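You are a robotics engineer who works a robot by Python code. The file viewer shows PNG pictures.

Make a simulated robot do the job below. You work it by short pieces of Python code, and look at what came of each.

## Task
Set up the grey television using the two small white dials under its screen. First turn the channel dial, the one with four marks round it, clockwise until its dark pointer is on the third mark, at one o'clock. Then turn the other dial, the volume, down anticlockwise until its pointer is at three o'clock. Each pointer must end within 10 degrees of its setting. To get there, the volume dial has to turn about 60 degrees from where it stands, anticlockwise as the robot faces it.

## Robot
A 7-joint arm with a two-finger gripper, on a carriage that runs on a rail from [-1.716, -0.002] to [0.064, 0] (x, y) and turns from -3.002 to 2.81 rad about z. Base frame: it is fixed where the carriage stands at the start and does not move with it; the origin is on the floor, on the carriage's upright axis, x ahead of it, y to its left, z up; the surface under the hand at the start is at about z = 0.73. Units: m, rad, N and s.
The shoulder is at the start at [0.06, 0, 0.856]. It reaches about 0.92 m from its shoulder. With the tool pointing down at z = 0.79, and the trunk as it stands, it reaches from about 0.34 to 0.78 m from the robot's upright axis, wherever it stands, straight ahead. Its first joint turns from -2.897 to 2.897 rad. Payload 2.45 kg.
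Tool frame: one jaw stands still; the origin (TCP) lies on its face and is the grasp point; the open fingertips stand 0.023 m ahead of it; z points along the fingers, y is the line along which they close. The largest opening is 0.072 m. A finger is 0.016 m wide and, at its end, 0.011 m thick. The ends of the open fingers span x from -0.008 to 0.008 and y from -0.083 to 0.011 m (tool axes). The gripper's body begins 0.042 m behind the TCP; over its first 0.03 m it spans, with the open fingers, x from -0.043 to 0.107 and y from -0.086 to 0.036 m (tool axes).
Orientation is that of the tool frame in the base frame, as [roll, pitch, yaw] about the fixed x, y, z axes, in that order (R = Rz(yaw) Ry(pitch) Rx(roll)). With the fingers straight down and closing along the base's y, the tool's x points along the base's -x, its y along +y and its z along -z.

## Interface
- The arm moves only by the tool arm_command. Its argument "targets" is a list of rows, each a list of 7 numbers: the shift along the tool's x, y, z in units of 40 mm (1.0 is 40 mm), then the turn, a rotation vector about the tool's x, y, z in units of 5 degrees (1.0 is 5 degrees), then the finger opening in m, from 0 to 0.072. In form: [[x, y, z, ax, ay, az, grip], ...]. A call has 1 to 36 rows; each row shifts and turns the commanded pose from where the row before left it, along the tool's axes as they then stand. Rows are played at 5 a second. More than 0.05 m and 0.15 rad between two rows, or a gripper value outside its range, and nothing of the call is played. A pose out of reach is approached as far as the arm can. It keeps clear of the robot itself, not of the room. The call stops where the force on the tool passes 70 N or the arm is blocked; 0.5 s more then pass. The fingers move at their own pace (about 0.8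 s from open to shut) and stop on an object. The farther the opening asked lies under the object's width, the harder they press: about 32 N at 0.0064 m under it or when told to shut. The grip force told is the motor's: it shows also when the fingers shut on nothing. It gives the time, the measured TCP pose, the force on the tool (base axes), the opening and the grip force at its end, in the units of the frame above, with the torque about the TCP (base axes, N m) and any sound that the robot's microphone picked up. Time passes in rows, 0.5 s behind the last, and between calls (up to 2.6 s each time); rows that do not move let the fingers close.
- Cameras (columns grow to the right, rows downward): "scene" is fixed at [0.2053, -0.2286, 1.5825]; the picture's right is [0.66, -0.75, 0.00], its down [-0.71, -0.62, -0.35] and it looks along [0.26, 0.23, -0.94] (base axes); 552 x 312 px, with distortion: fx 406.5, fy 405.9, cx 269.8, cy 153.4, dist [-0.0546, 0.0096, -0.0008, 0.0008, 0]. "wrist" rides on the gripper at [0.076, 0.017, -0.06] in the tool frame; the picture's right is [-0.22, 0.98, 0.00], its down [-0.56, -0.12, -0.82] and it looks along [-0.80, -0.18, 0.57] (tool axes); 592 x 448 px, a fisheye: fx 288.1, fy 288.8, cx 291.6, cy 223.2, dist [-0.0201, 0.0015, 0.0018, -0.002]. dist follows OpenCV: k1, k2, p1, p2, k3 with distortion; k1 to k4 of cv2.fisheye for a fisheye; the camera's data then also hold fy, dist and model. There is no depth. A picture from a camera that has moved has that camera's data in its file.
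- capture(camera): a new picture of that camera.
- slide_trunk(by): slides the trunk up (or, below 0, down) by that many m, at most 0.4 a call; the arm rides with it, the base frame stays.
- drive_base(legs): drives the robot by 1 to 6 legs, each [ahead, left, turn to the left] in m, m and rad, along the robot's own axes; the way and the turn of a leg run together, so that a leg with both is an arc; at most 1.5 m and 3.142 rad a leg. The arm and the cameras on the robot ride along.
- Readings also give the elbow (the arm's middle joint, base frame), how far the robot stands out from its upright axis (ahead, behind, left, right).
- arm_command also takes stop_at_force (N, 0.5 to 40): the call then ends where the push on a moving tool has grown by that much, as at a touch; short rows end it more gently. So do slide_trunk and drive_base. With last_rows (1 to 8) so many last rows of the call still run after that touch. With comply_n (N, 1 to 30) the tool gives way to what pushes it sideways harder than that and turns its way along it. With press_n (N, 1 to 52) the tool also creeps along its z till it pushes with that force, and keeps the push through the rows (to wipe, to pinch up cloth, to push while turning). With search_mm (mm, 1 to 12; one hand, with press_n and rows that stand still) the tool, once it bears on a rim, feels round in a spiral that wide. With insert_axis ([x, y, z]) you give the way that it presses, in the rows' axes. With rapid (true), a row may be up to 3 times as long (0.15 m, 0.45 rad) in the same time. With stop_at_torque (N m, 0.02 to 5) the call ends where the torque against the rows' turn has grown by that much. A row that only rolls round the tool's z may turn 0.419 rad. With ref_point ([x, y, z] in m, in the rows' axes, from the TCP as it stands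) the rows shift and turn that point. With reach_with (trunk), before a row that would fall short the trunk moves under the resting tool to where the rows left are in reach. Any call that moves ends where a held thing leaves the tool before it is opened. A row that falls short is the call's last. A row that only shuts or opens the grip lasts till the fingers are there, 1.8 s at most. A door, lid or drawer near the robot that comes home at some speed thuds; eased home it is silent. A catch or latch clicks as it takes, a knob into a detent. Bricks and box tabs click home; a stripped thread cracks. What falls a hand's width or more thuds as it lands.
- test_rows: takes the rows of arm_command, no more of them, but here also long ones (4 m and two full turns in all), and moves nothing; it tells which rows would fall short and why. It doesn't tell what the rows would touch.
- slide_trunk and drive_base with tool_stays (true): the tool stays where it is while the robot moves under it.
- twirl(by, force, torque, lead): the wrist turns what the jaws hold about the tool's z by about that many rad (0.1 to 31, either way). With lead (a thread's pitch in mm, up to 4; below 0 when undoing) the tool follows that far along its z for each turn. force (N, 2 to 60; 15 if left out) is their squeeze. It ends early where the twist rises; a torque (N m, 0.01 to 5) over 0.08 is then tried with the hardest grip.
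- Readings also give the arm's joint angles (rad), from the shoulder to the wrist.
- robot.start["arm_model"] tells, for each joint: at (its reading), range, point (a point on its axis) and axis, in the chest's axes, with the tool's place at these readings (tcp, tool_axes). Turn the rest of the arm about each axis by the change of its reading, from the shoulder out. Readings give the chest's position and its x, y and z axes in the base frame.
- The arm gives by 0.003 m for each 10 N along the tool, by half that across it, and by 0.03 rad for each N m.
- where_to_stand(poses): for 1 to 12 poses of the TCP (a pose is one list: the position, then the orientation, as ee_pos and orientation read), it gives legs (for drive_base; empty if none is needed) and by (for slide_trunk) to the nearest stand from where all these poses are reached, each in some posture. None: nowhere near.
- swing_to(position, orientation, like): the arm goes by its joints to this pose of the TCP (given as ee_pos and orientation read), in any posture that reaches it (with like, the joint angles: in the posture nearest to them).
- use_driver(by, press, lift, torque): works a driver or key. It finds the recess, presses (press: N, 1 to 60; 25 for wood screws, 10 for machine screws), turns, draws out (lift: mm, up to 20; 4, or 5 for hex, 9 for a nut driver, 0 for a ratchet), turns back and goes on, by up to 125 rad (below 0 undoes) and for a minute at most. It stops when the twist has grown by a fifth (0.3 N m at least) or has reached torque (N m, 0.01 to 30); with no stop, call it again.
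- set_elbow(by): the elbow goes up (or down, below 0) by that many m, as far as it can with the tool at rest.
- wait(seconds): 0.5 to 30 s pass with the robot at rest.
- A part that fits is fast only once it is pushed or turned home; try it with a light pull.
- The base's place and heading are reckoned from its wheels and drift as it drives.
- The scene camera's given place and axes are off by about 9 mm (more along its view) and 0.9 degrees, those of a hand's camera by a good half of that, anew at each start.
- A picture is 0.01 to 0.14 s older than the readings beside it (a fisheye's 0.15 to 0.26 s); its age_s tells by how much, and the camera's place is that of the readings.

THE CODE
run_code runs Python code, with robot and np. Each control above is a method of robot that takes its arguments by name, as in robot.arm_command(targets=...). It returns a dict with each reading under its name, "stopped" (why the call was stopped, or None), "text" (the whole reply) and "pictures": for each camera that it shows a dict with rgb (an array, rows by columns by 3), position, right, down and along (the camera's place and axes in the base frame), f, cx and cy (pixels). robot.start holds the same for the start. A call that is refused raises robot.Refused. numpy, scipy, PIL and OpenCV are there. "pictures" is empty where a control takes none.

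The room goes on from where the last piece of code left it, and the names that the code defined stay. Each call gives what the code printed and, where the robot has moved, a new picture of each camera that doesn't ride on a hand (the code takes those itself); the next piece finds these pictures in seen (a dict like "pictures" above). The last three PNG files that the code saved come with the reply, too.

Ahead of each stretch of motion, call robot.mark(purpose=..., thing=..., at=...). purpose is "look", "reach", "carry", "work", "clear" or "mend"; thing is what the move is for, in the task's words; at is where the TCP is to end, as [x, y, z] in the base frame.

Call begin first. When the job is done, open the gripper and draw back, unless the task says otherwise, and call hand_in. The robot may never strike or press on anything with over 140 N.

Request:
begin()

```text
The code runs in /workdir/runs/start0.
t: 0.0
ee_pos: [0.5157, -0.1279, 1.0709]
orientation: [3.141, 0.0, -3.141]
force: [-0.1, 0.3, 0.2]
moment: [0.0, 0.02, 0.0]
opening: 0.0718
finger_force: 0.0
joint angles: [0.204, 0.278, -0.094, 1.363, -0.543, 1.815, -0.866]
elbow: [0.2031, -0.0314, 1.2352]
trunk travel left (down, up): [-0.339, 0.251]
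robot x, y, heading: [-0.0037, 0.0008, -0.001]
stands out: [0.581, 1.927, 0.22, 0.218]
chest position: [0.0, 0.0003, 0.8558]
chest axes: [[1.0, 0.0, 0.0], [0.0, 1.0, 0.0], [0.0, 0.0, 1.0]]
at 0 s; pictures: scene
```

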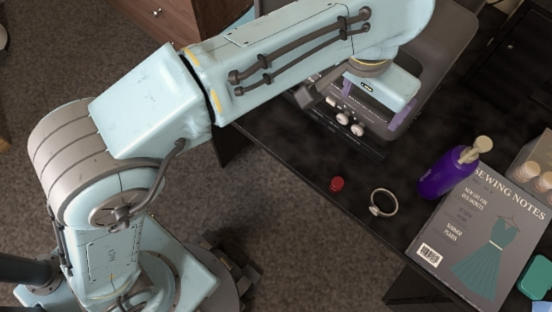

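```python
from PIL import Image
import cv2
print(robot.start.keys())
print(robot.start['text'])
print(robot.start['arm_model'])
def save(p,name,scale=2,crop=None):
    im=Image.fromarray(p['rgb'])
    if crop: im=im.crop(crop)
    im=im.resize((int(im.width*scale),int(im.height*scale)),Image.LANCZOS)
    im.save(name)
s=robot.capture(camera='scene'); w=robot.capture(camera='wrist')
S0=s['pictures']['scene']; W0=w['pictures']['wrist']
for p in (S0,W0): print({k:v for k,v in p.items() if k!='rgb'})
save(S0,'s.png',2.5); save(W0,'w.png',2); save(S0,'s2.png',7,(270,40,440,180))
```

```text
dict_keys(['stopped', 'text', 't', 'ee_pos', 'orientation', 'force', 'moment', 'opening', 'finger_force', 'joint angles', 'elbow', 'trunk travel left (down, up)', 'robot x, y, heading', 'stands out', 'chest position', 'chest axes', 'pictures', 'arm_model'])
t: 0.0
ee_pos: [0.5157, -0.1279, 1.0709]
orientation: [3.141, 0.0, -3.141]
force: [-0.1, 0.3, 0.2]
moment: [0.0, 0.02, 0.0]
opening: 0.0718
finger_force: 0.0
joint angles: [0.204, 0.278, -0.094, 1.363, -0.543, 1.815, -0.866]
elbow: [0.2031, -0.0314, 1.2352]
trunk travel left (down, up): [-0.339, 0.251]
robot x, y, heading: [-0.0037, 0.0008, -0.001]
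stands out: [0.581, 1.927, 0.22, 0.218]
chest position: [0.0, 0.0003, 0.8558]
chest axes: [[1.0, 0.0, 0.0], [0.0, 1.0, 0.0], [0.0, 0.0, 1.0]]
{'at': [0.20385, 0.27681, -0.09477, 1.36397, -0.54315, 1.81479, -0.86621], 'range': [[-2.86234, 2.86234], [-1.46608, 2.05949], [-2.56563, 2.56563], [0.03491, 2.56563], [-2.86234, 2.86234], [-2.86234, 2.86234], [-3.00197, 3.00197]], 'point': [[0.06, 0.0, -0.1684], [0.06, 0.0, 0.0], [0.0926, -0.0067, 0.1171], [0.2038, -0.0334, 0.38], [0.3056, -0.0635, 0.4111], [0.5158, -0.1278, 0.3959], [0.5159, -0.1278, 0.3259]], 'axis': [[0.0, 0.0, -1.0], [0.2025, 0.9793, 0.0], [0.2677, -0.0553, 0.9619], [0.2907, 0.9565, -0.0259], [0.954, -0.2918, -0.0688], [0.6599, 0.561, -0.4998], [0.0004, 0.0002, -1.0]], 'slides': [False, False, False, False, False, False, False], 'tcp': [0.5159, -0.1278, 0.2143], 'tool_axes': [[-1.0, -0.0001, -0.0004], [-0.0001, 1.0, 0.0002], [0.0004, 0.0002, -1.0]]}
{'position': array([ 0.2053, -0.2286,  1.5825]), 'right': array([ 0.6567, -0.7541,  0.    ]), 'down': array([-0.7063, -0.6151, -0.3506]), 'along': array([ 0.2644,  0.2302, -0.9365]), 'f': 406.5, 'cx': 269.8, 'cy': 153.4, 'fy': 405.9, 'dist': array([-0.0546,  0.0096, -0.0008,  0.0008,  0.    ]), 'model': 'radial', 'age_s': 0.102}
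{'position': array([ 0.4388, -0.1108,  1.1294]), 'right': array([2.172e-01, 9.762e-01, 2.000e-04]), 'down': array([ 0.5595, -0.1246,  0.8194]), 'along': array([ 0.7999, -0.1778, -0.5733]), 'f': 288.1, 'cx': 291.6, 'cy': 223.2, 'fy': 288.8, 'dist': array([-0.0201,  0.0015,  0.0018, -0.002 ]), 'model': 'fisheye', 'age_s': 0.198}
at 0 s; pictures: s.png, w.png, s2.png
```

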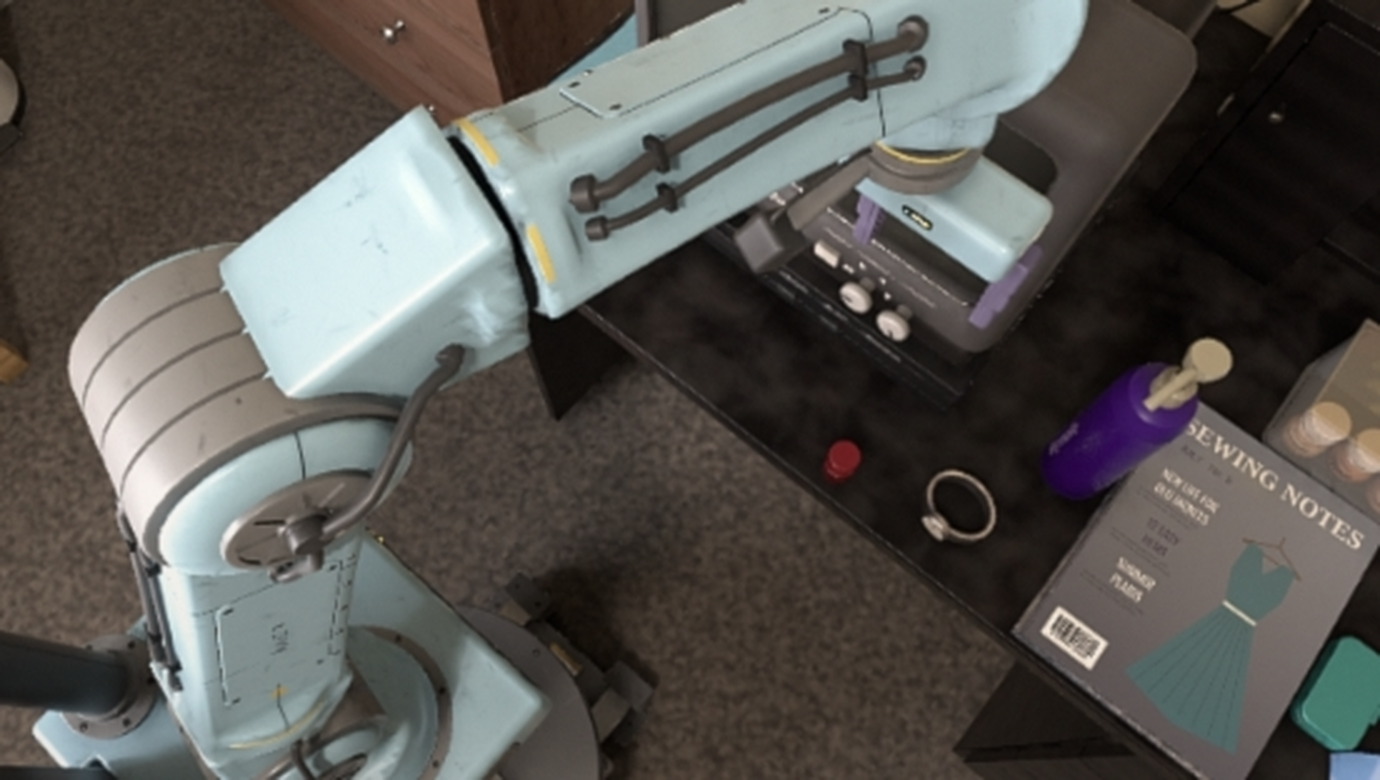

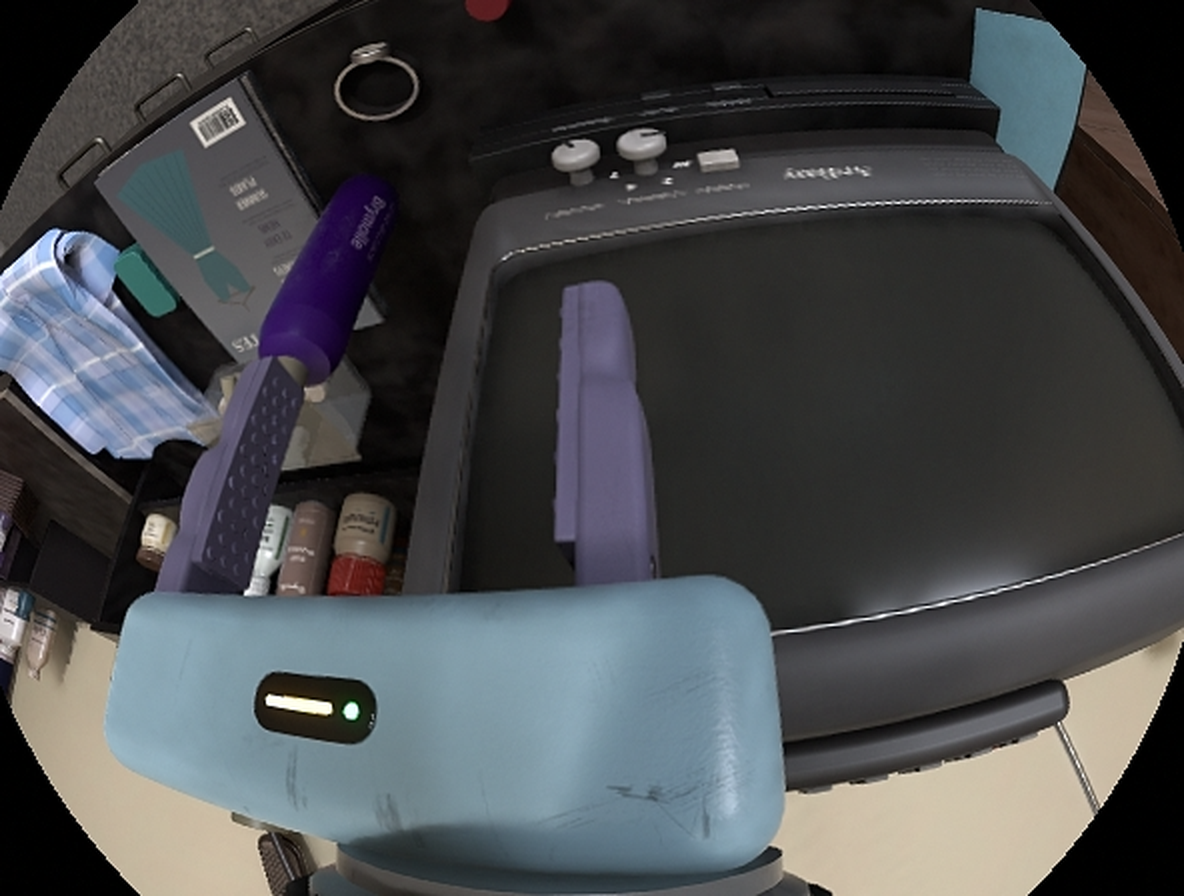

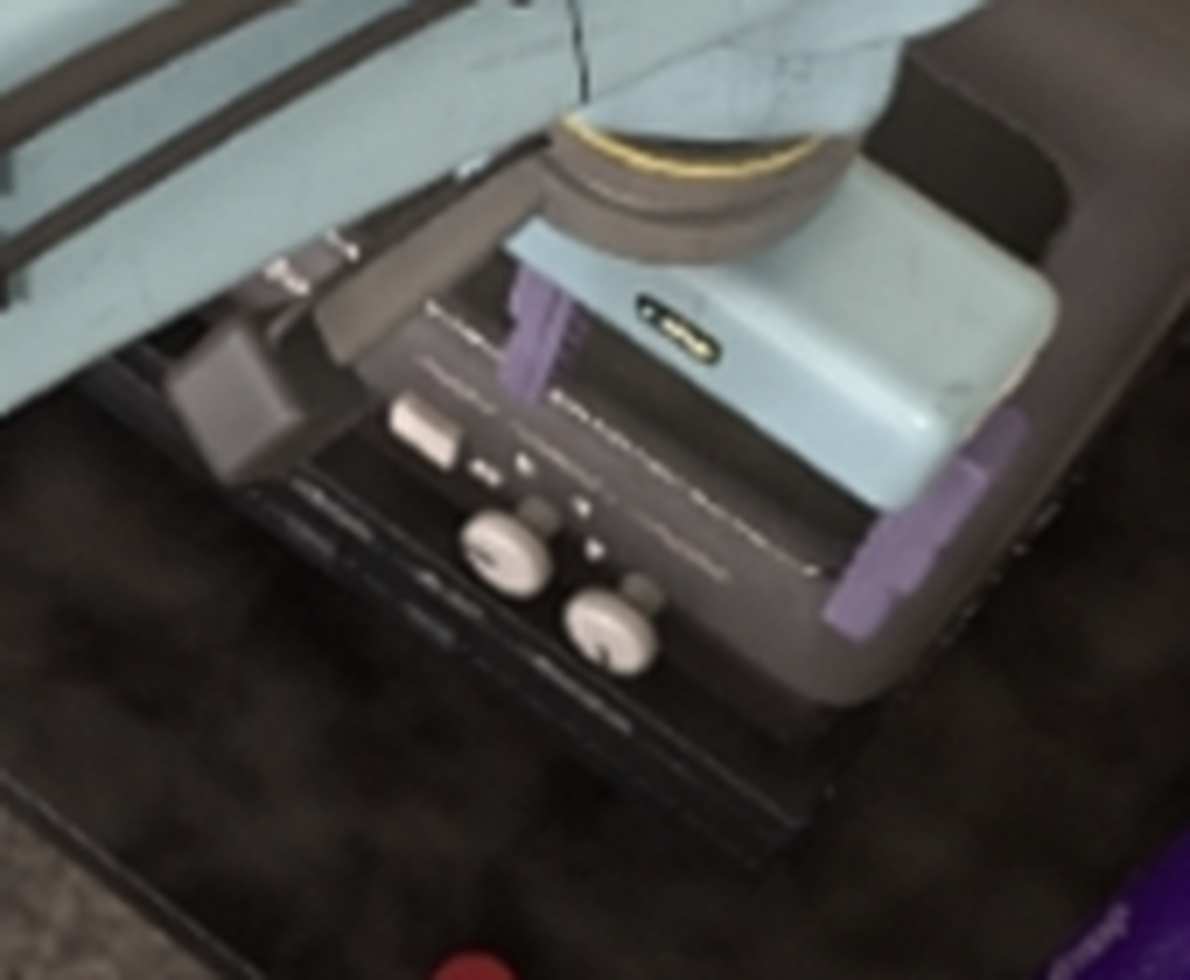

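```python
from scipy.spatial.transform import Rotation as Rot
def Kof(p): return np.array([[p['f'],0,p['cx']],[0,p['fy'],p['cy']],[0,0,1.]])
def Rof(p): return np.stack([p['right'],p['down'],p['along']],1)
def ray(p,u,v):
    pt=np.array([[[u,v]]],float)
    if p['model']=='fisheye':
        x=(u-p['cx'])/p['f']; y=(v-p['cy'])/p['fy']; td=np.hypot(x,y); th=td; k=p['dist']
        for _ in range(30):
            th=td/(1+k[0]*th**2+k[1]*th**4+k[2]*th**6+k[3]*th**8)
        d=np.array([np.sin(th)*x/td,np.sin(th)*y/td,np.cos(th)])
    else:
        n=cv2.undistortPoints(pt,Kof(p),np.array(p['dist']))[0,0]; d=np.array([n[0],n[1],1.])
    d=Rof(p)@d
    return np.array(p['position']),d/np.linalg.norm(d)
def proj(p,X):
    X=np.atleast_2d(X); c=(X-p['position'])@Rof(p)
    if p['model']=='fisheye':
        r=np.hypot(c[:,0],c[:,1]); th=np.arctan2(r,c[:,2]); k=p['dist']
        td=th*(1+k[0]*th**2+k[1]*th**4+k[2]*th**6+k[3]*th**8)
        return np.stack([p['cx']+p['f']*td*c[:,0]/r,p['cy']+p['fy']*td*c[:,1]/r],1)
    return cv2.projectPoints(c,np.zeros(3),np.zeros(3),Kof(p),np.array(p['dist']))[0][:,0]
def tri(rays):
    A=np.zeros((3,3));b=np.zeros(3)
    for o,d in rays:
        M=np.eye(3)-np.outer(d,d);A+=M;b+=M@o
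    X=np.linalg.solve(A,b)
    return X,[np.linalg.norm(np.cross(X-o,d)) for o,d in rays]
def onz(p,u,v,z):
    o,d=ray(p,u,v); return o+d*(z-o[2])/d[2]
np.set_printoptions(precision=4,suppress=True)
print('ch',tri([ray(S0,341.2,118.8),ray(W0,320.3,70.5)]))
print('vol',tri([ray(S0,356.4,130.1),ray(W0,287.2,76)]))
print('btn',tri([ray(S0,330,101),ray(W0,358.5,79)]))
print('ring',tri([ray(S0,383.5,202),ray(W0,188,43.5)]))
print('red',tri([ray(S0,337,182),ray(W0,243.5,1)]))
print('bottle',onz(S0,432,184,0.73), onz(S0,483,144,0.9))
print('edge',onz(S0,232,123,0.73),onz(S0,400,252,0.73))
save(W0,'w.png',7,(230,20,400,130))
```

```text
ch (array([ 0.56  , -0.1093,  0.8608]), [np.float64(0.003849861892184861), np.float64(0.0038498618921848516)])
vol (array([ 0.5675, -0.1445,  0.8449]), [np.float64(0.0034476214166661587), np.float64(0.003447621416666383)])
btn (array([ 0.5382, -0.0838,  0.9341]), [np.float64(0.002917463084390908), np.float64(0.002917463084390764)])
ring (array([ 0.5249, -0.2784,  0.7338]), [np.float64(0.004014444051840658), np.float64(0.0040144440518406835)])
red (array([ 0.4864, -0.1783,  0.7585]), [np.float64(0.004790301610154469), np.float64(0.0047903016101544)])
bottle [ 0.6255 -0.3348  0.73  ] [ 0.6684 -0.3436  0.9   ]
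edge [0.4453 0.0959 0.73  ] [ 0.4582 -0.3654  0.73  ]
at 0 s; pictures: w.png
```

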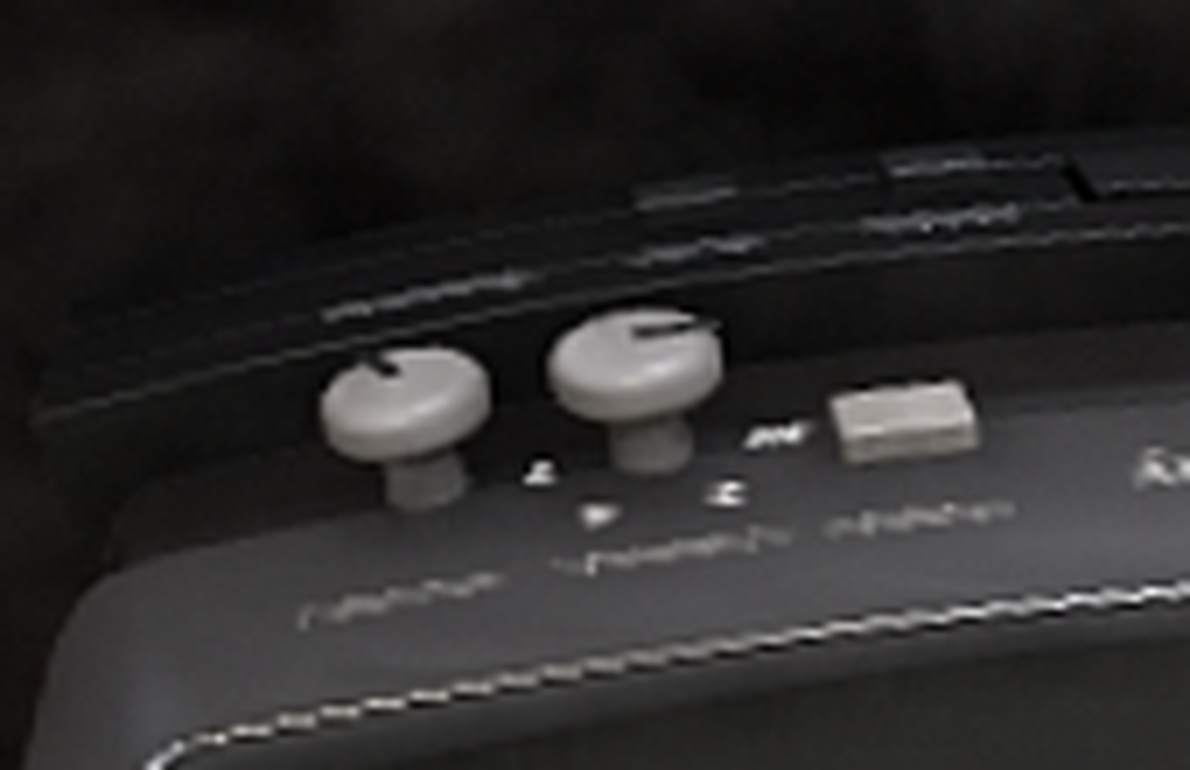

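```python
def bright(p,g=0.5):
    q=dict(p); q['rgb']=(255*(p['rgb']/255.)**g).astype(np.uint8); return q
save(bright(W0),'w.png',4,(220,0,540,150)); save(bright(S0),'s.png',6,(250,60,450,230))
for z in (0.80,0.82,0.84,0.86):
    print(z,onz(W0,320.3,70.5,z),onz(W0,287.2,76,z),onz(S0,341.2,118.8,z),onz(S0,356.4,130.1,z))
print(onz(S0,378,163.5,0.73),onz(W0,240,63,0.73),onz(W0,380,39,0.73))
def Rtool(roll,yaw=0,pitch=0):
    # roll 0: z=+X, y=-Z (fixed jaw below), x=-Y ; positive roll = clockwise as robot faces
    R0=np.array([[0,0,1],[-1,0,0],[0,-1,0.]])
    return Rot.from_euler('z',yaw,degrees=True).as_matrix()@Rot.from_euler('y',pitch,degrees=True).as_matrix()@R0@Rot.from_euler('z',roll,degrees=True).as_matrix()
def eul(R): return Rot.from_matrix(R).as_euler('xyz')
for base in (0,180):
    poses=[list(p)+list(eul(Rtool(base+r))) for p in ([0.47,-0.11,0.84],[0.56,-0.11,0.83],[0.56,-0.145,0.83]) for r in (-60,0,50)]
    r=robot.where_to_stand(poses=[[float(x) for x in p] for p in poses]); print(base,r['text'])
```

```text
0.8 [ 0.5926 -0.1094  0.8   ] [ 0.5922 -0.1503  0.8   ] [ 0.5853 -0.0991  0.8   ] [ 0.5855 -0.1393  0.8   ]
0.82 [ 0.5833 -0.1095  0.82  ] [ 0.5829 -0.1479  0.82  ] [ 0.5755 -0.1024  0.82  ] [ 0.5758 -0.1416  0.82  ]
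0.84 [ 0.5739 -0.1096  0.84  ] [ 0.5735 -0.1455  0.84  ] [ 0.5658 -0.1057  0.84  ] [ 0.566  -0.1439  0.84  ]
0.86 [ 0.5646 -0.1097  0.86  ] [ 0.5642 -0.1431  0.86  ] [ 0.5561 -0.109   0.86  ] [ 0.5563 -0.1461  0.86  ]
[ 0.586  -0.2165  0.73  ] [ 0.5857 -0.22    0.73  ] [ 0.5849 -0.0164  0.73  ]
0 legs: [[-0.0763, -0.0001, 0.0]]
by: 0.0
180 legs: [[-0.0763, -0.0001, 0.0]]
by: 0.0
at 0 s; pictures: scene, w.png, s.png
```

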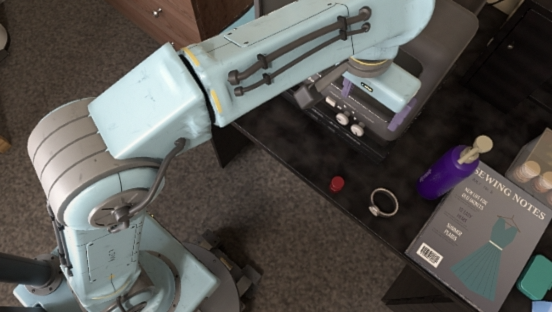

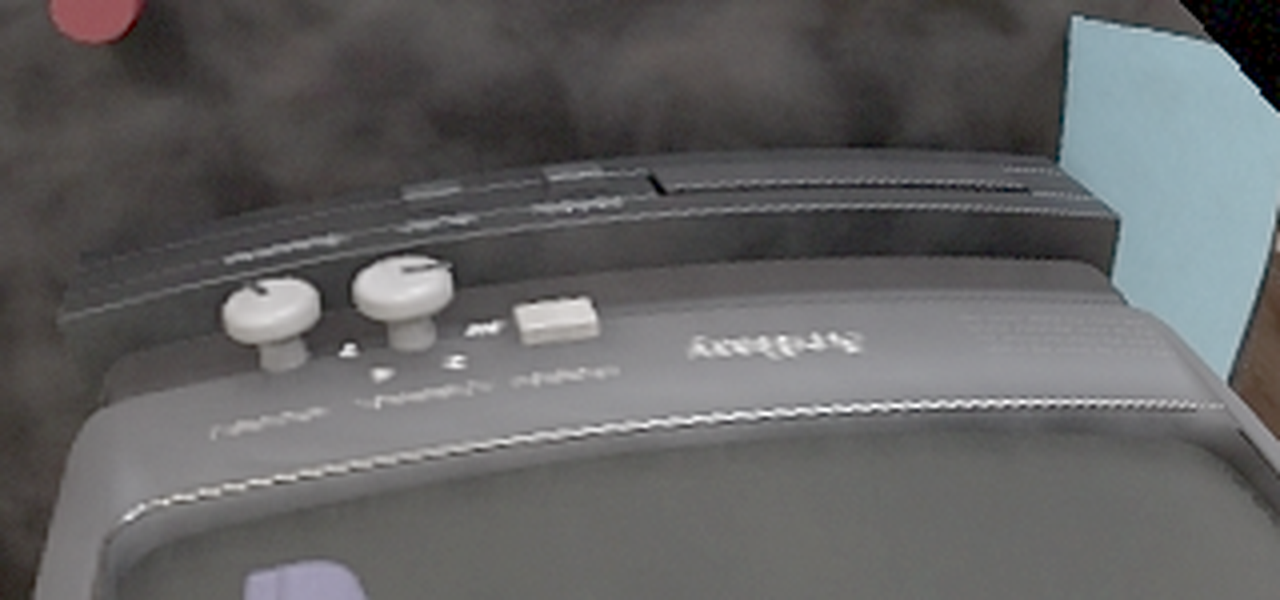

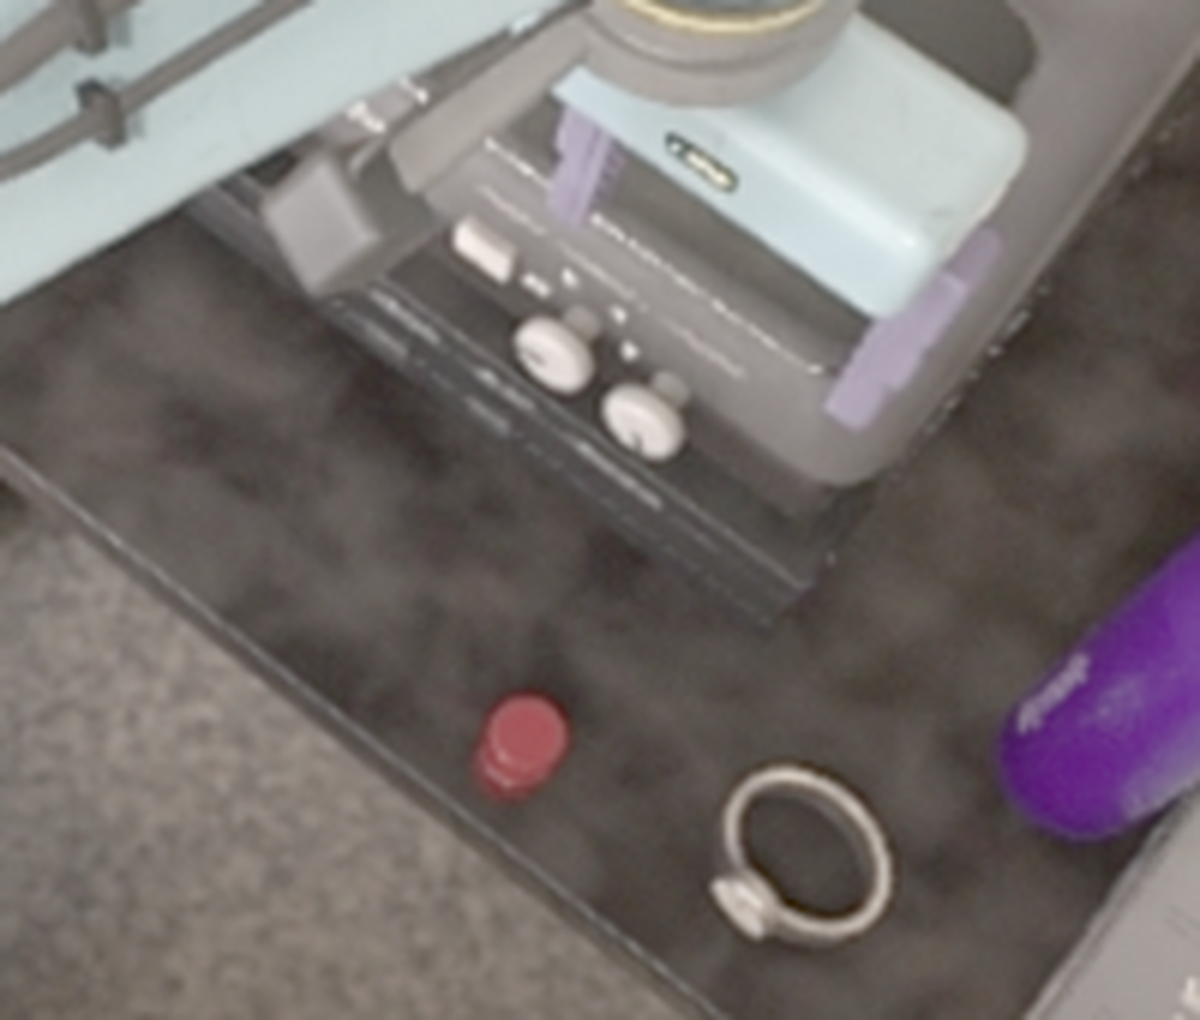

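```python
from scipy.optimize import least_squares
AM=robot.start['arm_model']
q0=np.array(AM['at']); rng=np.array(AM['range']); PT=np.array(AM['point']); AX=np.array(AM['axis']); AX/=np.linalg.norm(AX,axis=1)[:,None]
def fk(q,chest):
    R=np.eye(3);t=np.zeros(3);pts=[]
    for i in range(7):
        pts.append(R@PT[i]+t+chest)
        Ri=Rot.from_rotvec(AX[i]*(q[i]-q0[i])).as_matrix()
        t=R@(PT[i]-Ri@PT[i])+t;R=R@Ri
    return R@np.array(AM['tcp'])+t+chest,R@np.array(AM['tool_axes']).T,np.array(pts)
def ik(p,R,qs,chest,w=0.01):
    def f(q):
        a,b,_=fk(q,chest)
        return np.r_[(a-p)*5,Rot.from_matrix(R.T@b).as_rotvec(),w*(q-qs)]
    s=least_squares(f,np.clip(qs,rng[:,0]+1e-3,rng[:,1]-1e-3),bounds=(rng[:,0],rng[:,1]))
    return s.x,np.linalg.norm(s.fun[:6])
print('red base',onz(S0,334.7,188.3,0.73),[onz(S0,338,182.5,z) for z in (0.76,0.77,0.78)])
rs=np.random.RandomState(0)
for bx in (-0.12,-0.18):
    ch=np.array([bx,0,0.8558]); sols=[]
    for k in range(14):
        qs=q0.copy(); qs[4:]=rs.uniform(-2.8,2.8,3)
        q,e=ik(np.array([0.49,-0.11,0.86]),Rtool(-40),qs,ch)
        if e<2e-3: sols.append(q)
    print(bx)
    for q in sols: print(q, fk(q,ch)[2][3])
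```

```text
red base [ 0.4774 -0.1787  0.73  ] [array([ 0.4824, -0.1779,  0.76  ]), array([ 0.479 , -0.1785,  0.77  ]), array([ 0.4757, -0.1791,  0.78  ])]
-0.12
[ 0.1834  0.6225 -0.1324  2.2711  2.362   1.6146  0.5383] [ 0.2021 -0.0537  1.1634]
[-0.3834  0.8391 -0.8818  2.2707  0.32   -1.8028 -1.0524] [0.2462 0.0917 1.1089]
[-0.3158  0.785  -0.782   2.271   2.333   1.774   0.8896] [0.2393 0.0694 1.1237]
[ 0.7273  0.6949  0.5508  2.2707  0.1348 -1.4606 -2.1055] [ 0.1662 -0.1745  1.1466]
[-0.321   0.7886 -0.7892  2.271   2.3336  1.7756  0.8946] [0.2398 0.0711 1.1228]
[ 0.1613  0.6241 -0.1596  2.271   2.3607  1.6194  0.5516] [ 0.2034 -0.049   1.1631]
[0.5425 0.6419 0.3141 2.2711 2.4028 1.5171 0.3244] [ 0.1792 -0.1304  1.1591]
[-0.5417  1.0482 -1.1549  2.2707  0.4218 -1.8908 -0.7223] [0.266  0.1554 1.045 ]
[-0.1134  0.6825 -0.5074  2.271   2.3408  1.6999  0.7245] [0.2222 0.0135 1.1497]
[-0.0818  0.6724 -0.4666  2.2708  0.2281 -1.6903 -1.4122] [0.22   0.0057 1.152 ]
-0.18
[-0.5899  1.267  -1.321   2.0761  0.4203 -1.7166 -0.5357] [0.2248 0.1862 0.9682]
[ 0.2431  0.6833 -0.0108  2.0762  0.1377 -1.4246 -1.7549] [ 0.1574 -0.0692  1.1464]
[-0.2175  0.7873 -0.628   2.076   0.2149 -1.5521 -1.3053] [0.187  0.0448 1.1203]
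[ 0.6116  0.7406  0.4755  2.076   0.1089 -1.3239 -2.1047] [ 0.1349 -0.1573  1.1324]
[-0.3916  0.9123 -0.8939  2.076   0.2733 -1.6158 -1.0599] [0.2016 0.1006 1.0852]
[ 0.2554  0.6831  0.0049  2.0761  0.1354 -1.4206 -1.7655] [ 0.1567 -0.072   1.1464]
[-0.3957  0.9163 -0.9007  2.076   0.2751 -1.6175 -1.0529] [0.202 0.102 1.084]
[ 0.0358  0.7029 -0.2821  2.0761  0.1639 -1.4783 -1.5681] [ 0.1698 -0.021   1.1417]
[ 1.1177  1.3903  1.4314  2.0764  0.2449 -1.1157  3.002 ] [ 0.0893 -0.3433  0.9234]
[ 0.1166  0.6904 -0.1753  2.0764  2.4553  1.4567  0.6594] [ 0.1648 -0.0401  1.1447]
[ 0.3662  0.6886  0.149   2.0761  0.1245 -1.3923 -1.8642] [ 0.1502 -0.0975  1.1451]
[ 0.0382  0.7025 -0.2789  2.0761  0.1638 -1.4779 -1.5704] [ 0.1697 -0.0216  1.1418]
[-0.545   1.1379 -1.192   2.0761  0.3687 -1.6893 -0.7123] [0.2186 0.1637 1.0132]
at 0 s; pictures: none, as the robot has not moved
```

```python
HP=np.array([[0,0.011,0.023],[0,-0.083,0.023],[0.107,0.036,-0.042],[0.107,0,-0.08],[-0.043,-0.086,-0.042],[-0.043,0.036,-0.042]])
ch=np.array([-0.13,0,0.8558])
for qs in ([0.2,0.62,-0.1,2.27,2.36,1.6,0.5],[0.2,0.62,-0.1,2.27,0.15,-1.6,-1.7]):
    q,e=ik(np.array([0.48,-0.11,0.86]),Rtool(-40),np.array(qs),ch)
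    print(q,e)
    for s in np.linspace(0,1,9):
        p,R,pts=fk(q0+(q-q0)*s,ch); H=HP@R.T+p
        print(round(s,2),p,R[:,2],'maxx %.3f minz %.3f'%(H[:,0].max(),H[:,2].min()))
    for pp,rr in (([0.56,-0.11,0.82],-40),([0.56,-0.11,0.82],20),([0.56,-0.147,0.82],-45)):
        print('   ',ik(np.array(pp),Rtool(rr),q,ch))
```

```text
[ 0.2112  0.6206 -0.0976  2.2712  2.3651  1.607   0.5219] 2.600132748169981e-06
0.0 [ 0.3859 -0.1278  1.0701] [ 0.0004  0.0002 -1.    ] maxx 0.429 minz 1.047
0.12 [ 0.3967 -0.0668  1.0247] [-0.0168  0.3601 -0.9328] maxx 0.447 minz 0.974
0.25 [ 0.4088 -0.0145  1.0005] [ 0.0166  0.6613 -0.7499] maxx 0.463 minz 0.935
0.38 [0.4266 0.0209 0.9903] [ 0.1244  0.8582 -0.4981] maxx 0.477 minz 0.926
0.5 [0.4505 0.034  0.9841] [ 0.3058  0.9219 -0.238 ] maxx 0.487 minz 0.915
0.62 [0.4761 0.0235 0.9724] [ 0.5342  0.8448 -0.029 ] maxx 0.498 minz 0.914
0.75 [ 0.4955 -0.0083  0.9482] [0.7624 0.6413 0.0859] maxx 0.520 minz 0.896
0.88 [ 0.4996 -0.0555  0.9096] [0.9344 0.3445 0.0907] maxx 0.525 minz 0.851
1.0 [ 0.48 -0.11  0.86] [ 1. -0.  0.] maxx 0.503 minz 0.805
    (array([ 0.1887,  0.7971, -0.0686,  2.0035,  2.4622,  1.4839,  0.5734]), np.float64(4.1697111798589474e-05))
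    (array([0.4201, 0.8113, 0.2389, 2.0035, 2.4672, 1.4181, 1.4365]), np.float64(0.00016512007538882213))
    (array([ 0.23  ,  0.8111, -0.1164,  1.967 ,  2.386 ,  1.481 ,  0.5523]), np.float64(3.8882192676387416e-05))
[ 0.2179  0.6205 -0.0896  2.2708  0.1791 -1.6051 -1.6678] 7.293137152225998e-06
0.0 [ 0.3859 -0.1278  1.0701] [ 0.0004  0.0002 -1.    ] maxx 0.429 minz 1.047
0.12 [ 0.4253 -0.1558  1.0159] [ 0.1403 -0.1295 -0.9816] maxx 0.484 minz 0.991
0.25 [ 0.4626 -0.1728  0.9685] [ 0.313  -0.2096 -0.9263] maxx 0.527 minz 0.943
0.38 [ 0.494  -0.1797  0.9294] [ 0.4951 -0.2453 -0.8335] maxx 0.556 minz 0.904
0.5 [ 0.5159 -0.1782  0.8994] [ 0.6658 -0.2458 -0.7044] maxx 0.583 minz 0.875
0.62 [ 0.526  -0.17    0.8788] [ 0.8094 -0.2197 -0.5445] maxx 0.590 minz 0.857
0.75 [ 0.5233 -0.156   0.8665] [ 0.9155 -0.1712 -0.364 ] maxx 0.577 minz 0.839
0.88 [ 0.5077 -0.1362  0.8611] [ 0.9792 -0.0995 -0.1769] maxx 0.547 minz 0.818
1.0 [ 0.48 -0.11  0.86] [ 1.  0. -0.] maxx 0.503 minz 0.805
    (array([ 0.1733,  0.7982, -0.0894,  2.0031,  0.1834, -1.4879, -1.6927]), np.float64(3.2926275923958516e-05))
    (array([ 0.4382,  0.8149,  0.263 ,  2.0032,  0.1327, -1.4122, -0.9133]), np.float64(0.00010417691070548501))
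    (array([ 0.2086,  0.8134, -0.1454,  1.9666,  0.1077, -1.4885, -1.7094]), np.float64(4.204571711894533e-05))
at 0 s; pictures: none, as the robot has not moved
```

```python
robot.mark(purpose='reach',thing='channel dial',at=[0.386,-0.128,1.071])
r=robot.drive_base(legs=[[-0.13,0,0]]); print(r['text'])
c=robot.capture(camera='wrist'); W1=c['pictures']['wrist']; print(c['text'])
save(W1,'w.png',2)
uv=proj(W1,np.array([0.575,-0.125,0.83]))[0]; print(uv)
box=(int(uv[0])-60,int(uv[1])-40,int(uv[0])+80,int(uv[1])+50); print(box)
save(W1,'w2.png',8,box)
```

```text
t: 1.4
ee_pos: [0.3859, -0.1282, 1.0695]
orientation: [3.141, 0.0, 3.141]
force: [0.4, 0.3, 0.9]
moment: [0.03, -0.01, -0.04]
opening: 0.0718
finger_force: 0.1
joint angles: [0.204, 0.278, -0.094, 1.365, -0.543, 1.815, -0.866]
elbow: [0.0763, -0.0325, 1.2373]
trunk travel left (down, up): [-0.339, 0.251]
robot x, y, heading: [-0.1277, -0.0003, -0.005]
stands out: [0.581, 1.798, 0.22, 0.219]
chest position: [-0.1288, -0.001, 0.8565]
chest axes: [[1.0, -0.0019, 0.0001], [0.0019, 1.0, 0.0], [-0.0001, 0.0, 1.0]]
taken
[324.2492 153.5694]
(264, 113, 404, 203)
at 1 s; pictures: scene, w.png, w2.png
```

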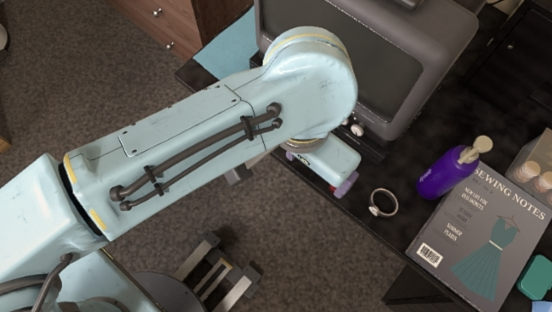

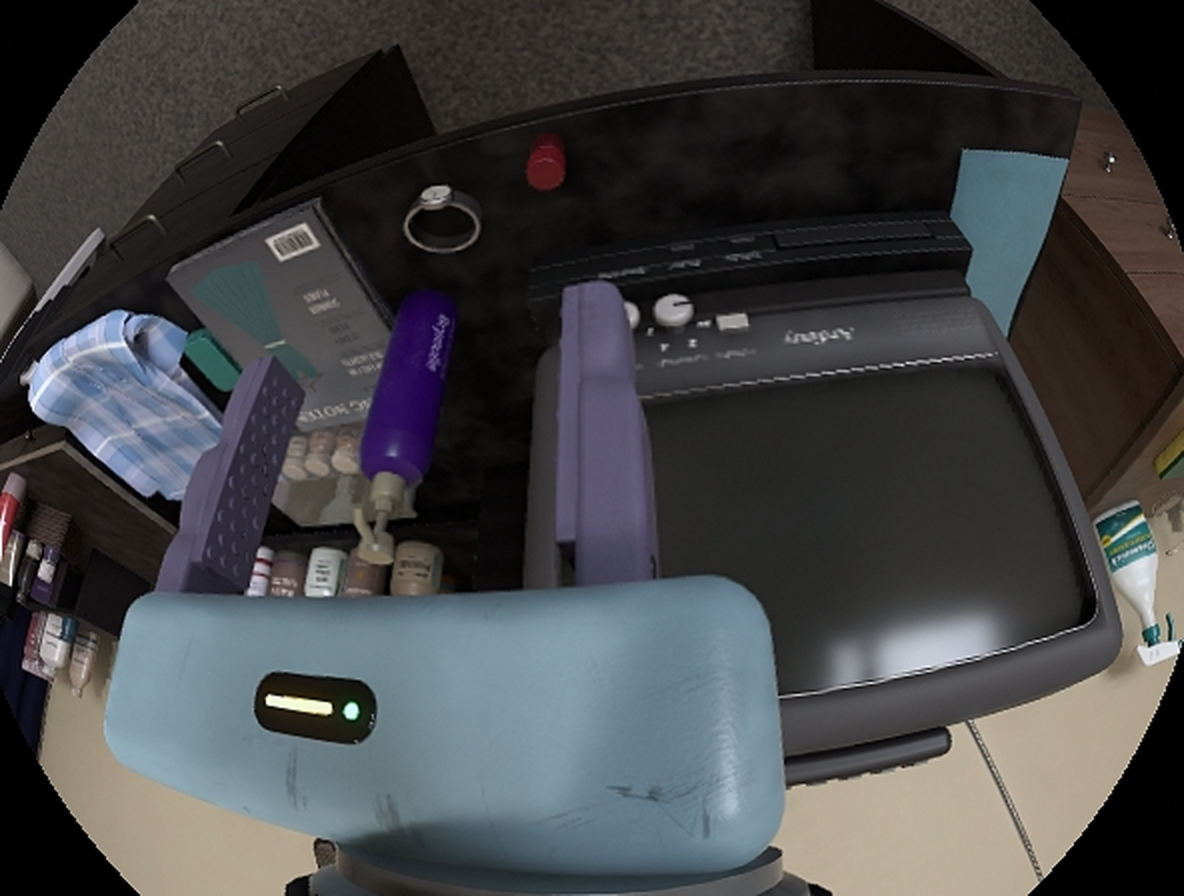

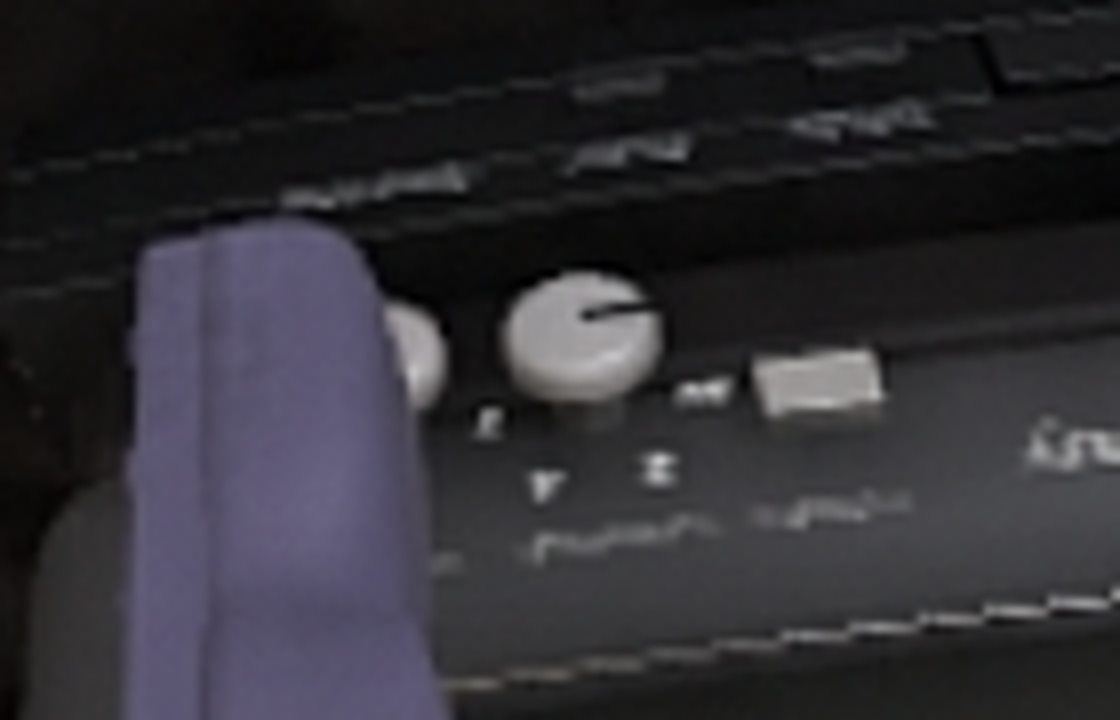

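```python
def px(box,s,x,y): return (box[0]+x/s-0.5,box[1]+y/s-0.5)
b0=(230,20);b1=(264,113)
F={'ch':((632,333),(582,317)),'off':((778,435),(704,391)),'m2':((727,492),(659,468)),'m3':((599,515),(545,484)),'m4':((541,472),(488,423)),'btn':((902,406),(817,381))}
OB={k:[(W0,px(b0,7,*a)),(W1,px(b1,8,*b))] for k,(a,b) in F.items()}
for k,o in OB.items(): print(k,tri([ray(p,*uv) for p,uv in o]))
print('red top',tri([ray(W0,243.5,0),ray(W1,272.5,86)]))
print('edge',[onz(W1,u/2,v/2,0.73) for u,v in ((440,143),(820,86),(1075,97))])
print('tv top',[onz(W1,u/2,v/2,1.1) for u,v in ((800,758),(1090,680))])
```

```text
ch (array([ 0.5728, -0.1088,  0.833 ]), [np.float64(0.0005536763449127263), np.float64(0.00055367634491274)])
off (array([ 0.5965, -0.0888,  0.8305]), [np.float64(0.0003142970131410818), np.float64(0.0003142970131410585)])
m2 (array([ 0.5957, -0.0993,  0.849 ]), [np.float64(0.0002876103686917409), np.float64(0.0002876103686917362)])
m3 (array([ 0.597 , -0.1194,  0.8478]), [np.float64(0.0003777967236067379), np.float64(0.00037779672360675737)])
m4 (array([ 0.5962, -0.1279,  0.8314]), [np.float64(0.00020954165569982426), np.float64(0.0002095416556998222)])
btn (array([ 0.5895, -0.0693,  0.8389]), [np.float64(0.00021488966259085654), np.float64(0.00021488966259092048)])
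red top (array([ 0.4873, -0.1784,  0.7706]), [np.float64(0.0002616504121257579), np.float64(0.00026165041212574015)])
edge [array([ 0.4606, -0.2548,  0.73  ]), array([0.4646, 0.0283, 0.73  ]), array([0.4582, 0.2803, 0.73  ])]
tv top [array([ 1.0941, -0.0013,  1.1   ]), array([1.0931, 0.4715, 1.1   ])]
at 1 s; pictures: none, as the robot has not moved
```

```python
CH=np.array([0.573,-0.1085,0.832])
R=Rtool(-40); p=CH+R@np.array([0,0.0175,-0.075])
chest=np.array(r['chest position'])
q,e=ik(p,R,np.array([0.2,0.65,-0.1,2.2,2.4,1.55,0.55]),chest); print(p,q,e)
mx=0
for s in np.linspace(0,1,21):
    pp,RR,pts=fk(q0+(q-q0)*s,chest); H=HP@RR.T+pp; mx=max(mx,H[:,0].max())
print(mx); assert mx<0.555
robot.mark(purpose='reach',thing='channel dial',at=p.tolist())
r=robot.swing_to(position=p.tolist(),orientation=eul(R).tolist(),like=q.tolist()); print(r['text'])
c=robot.capture(camera='wrist'); W2=c['pictures']['wrist']
S2=robot.capture(camera='scene')['pictures']['scene']
save(W2,'w.png',2); save(bright(S2,0.7),'s.png',5,(200,50,440,230))
```

```text
[ 0.498  -0.1197  0.8186] [ 0.2152  0.7468 -0.1049  2.2039  2.3343  1.6858  0.4855] 4.594743006959004e-05
0.5437384064351465
t: 7.0
ee_pos: [0.4969, -0.1184, 0.819]
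orientation: [-1.57, -0.7, -1.577]
force: [-0.1, -0.1, 0.1]
moment: [-0.05, 0.02, 0.02]
opening: 0.0718
finger_force: 0.0
joint angles: [0.23, 0.744, -0.086, 2.204, 2.34, 1.679, 0.473]
elbow: [0.2261, -0.0742, 1.1298]
trunk travel left (down, up): [-0.339, 0.251]
robot x, y, heading: [-0.133, -0.005, -0.0]
stands out: [0.65, 1.797, 0.22, 0.218]
chest position: [-0.1299, 0.0003, 0.8552]
chest axes: [[1.0, -0.0019, 0.0001], [0.0019, 1.0, -0.0001], [-0.0001, 0.0001, 1.0]]
at 7 s; pictures: scene, w.png, s.png
```

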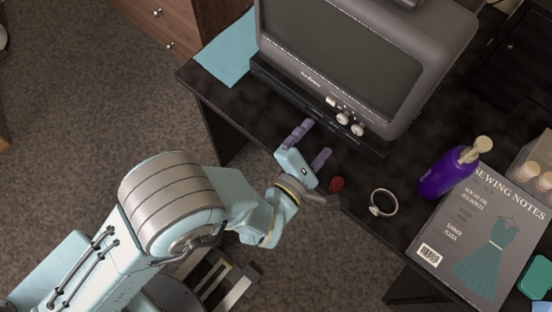

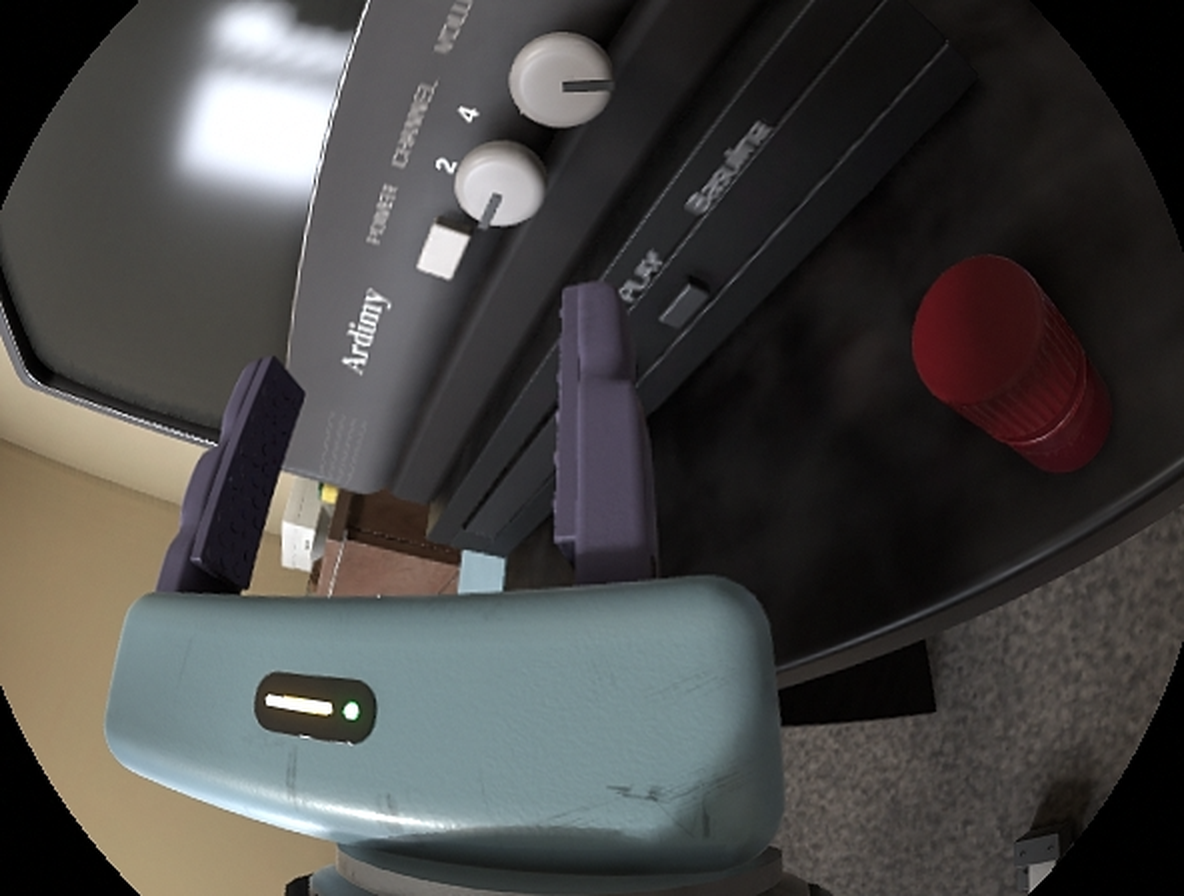

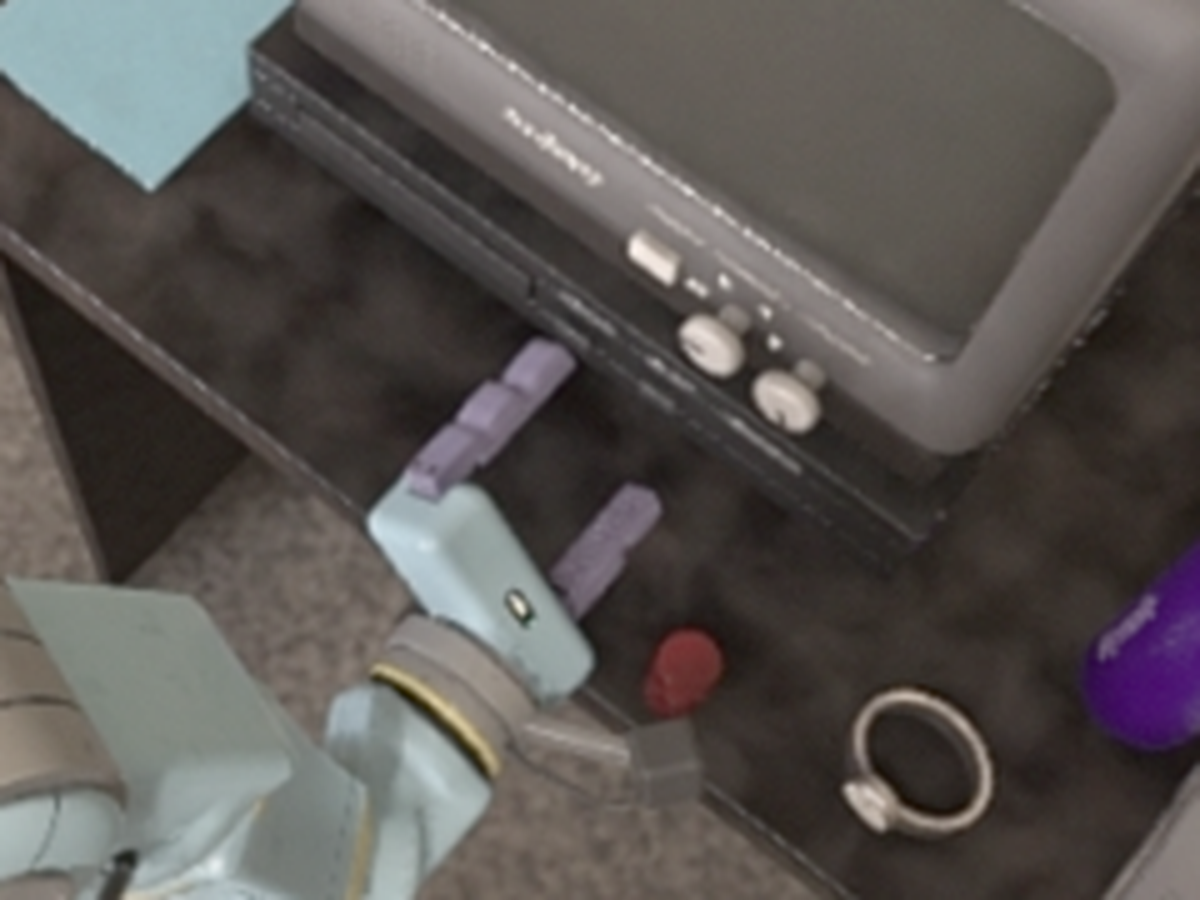

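```python
def pose(rr): return np.array(rr['ee_pos']),Rot.from_euler('xyz',rr['orientation']).as_matrix()
P0=pose(w); P2=pose(c)
print((W2['position']-P2[0])@P2[1], (W0['position']-P0[0])@P0[1]); print(P2[1].T@Rof(W2)); print(P0[1].T@Rof(W0))
save(W2,'a.png',7,(190,5,330,150)); save(bright(W2,0.6),'b.png',4,(70,120,350,320))
print(proj(W2,CH))
tips=np.array([[0.008,0,0.023],[0.008,0.011,0.023],[-0.008,0,0.023],[0.008,-0.072,0.023],[-0.008,-0.072,0.023],[0.008,-0.083,0.023]])
print((proj(W2,tips@P2[1].T+P2[0])+0.5-[70,120])*4)
```

```text
Traceback (most recent call last):
  File "code9", line 3, in <module>
    P0=pose(w); P2=pose(c)
  File "code9", line 2, in pose
    def pose(rr): return np.array(rr['ee_pos']),Rot.from_euler('xyz',rr['orientation']).as_matrix()
                                  ~~^^^^^^^^^^
KeyError: 'ee_pos'
at 7 s; pictures: none, as the robot has not moved
```

```python
P0=pose(robot.start); P2=pose(r)
print((W2['position']-P2[0])@P2[1], (W0['position']-P0[0])@P0[1]); print(P2[1].T@Rof(W2)); print(P0[1].T@Rof(W0))
save(W2,'a.png',7,(190,5,330,150)); save(bright(W2,0.6),'b.png',4,(70,120,350,320))
print(proj(W2,CH))
tips=np.array([[0.008,0,0.023],[0.008,0.011,0.023],[-0.008,0,0.023],[0.008,-0.072,0.023],[-0.008,-0.072,0.023],[0.008,-0.083,0.023]])
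print((proj(W2,tips@P2[1].T+P2[0])+0.5-[70,120])*4)
```

```text
[ 0.0774  0.0173 -0.0607] [ 0.0769  0.0172 -0.0585]
[[-0.2186 -0.5599 -0.7992]
 [ 0.9759 -0.1247 -0.1795]
 [ 0.0008 -0.8191  0.5736]]
[[-0.2178 -0.5594 -0.7998]
 [ 0.9761 -0.1244 -0.1786]
 [ 0.0004 -0.8195  0.5732]]
[[261.8819 103.631 ]]
[[871.0328 123.2424]
 [985.7385 104.6763]
 [906.1456 236.6522]
 [271.6823 255.3651]
 [341.6872 338.0014]
 [208.1229 273.0968]]
at 7 s; pictures: a.png, b.png
```

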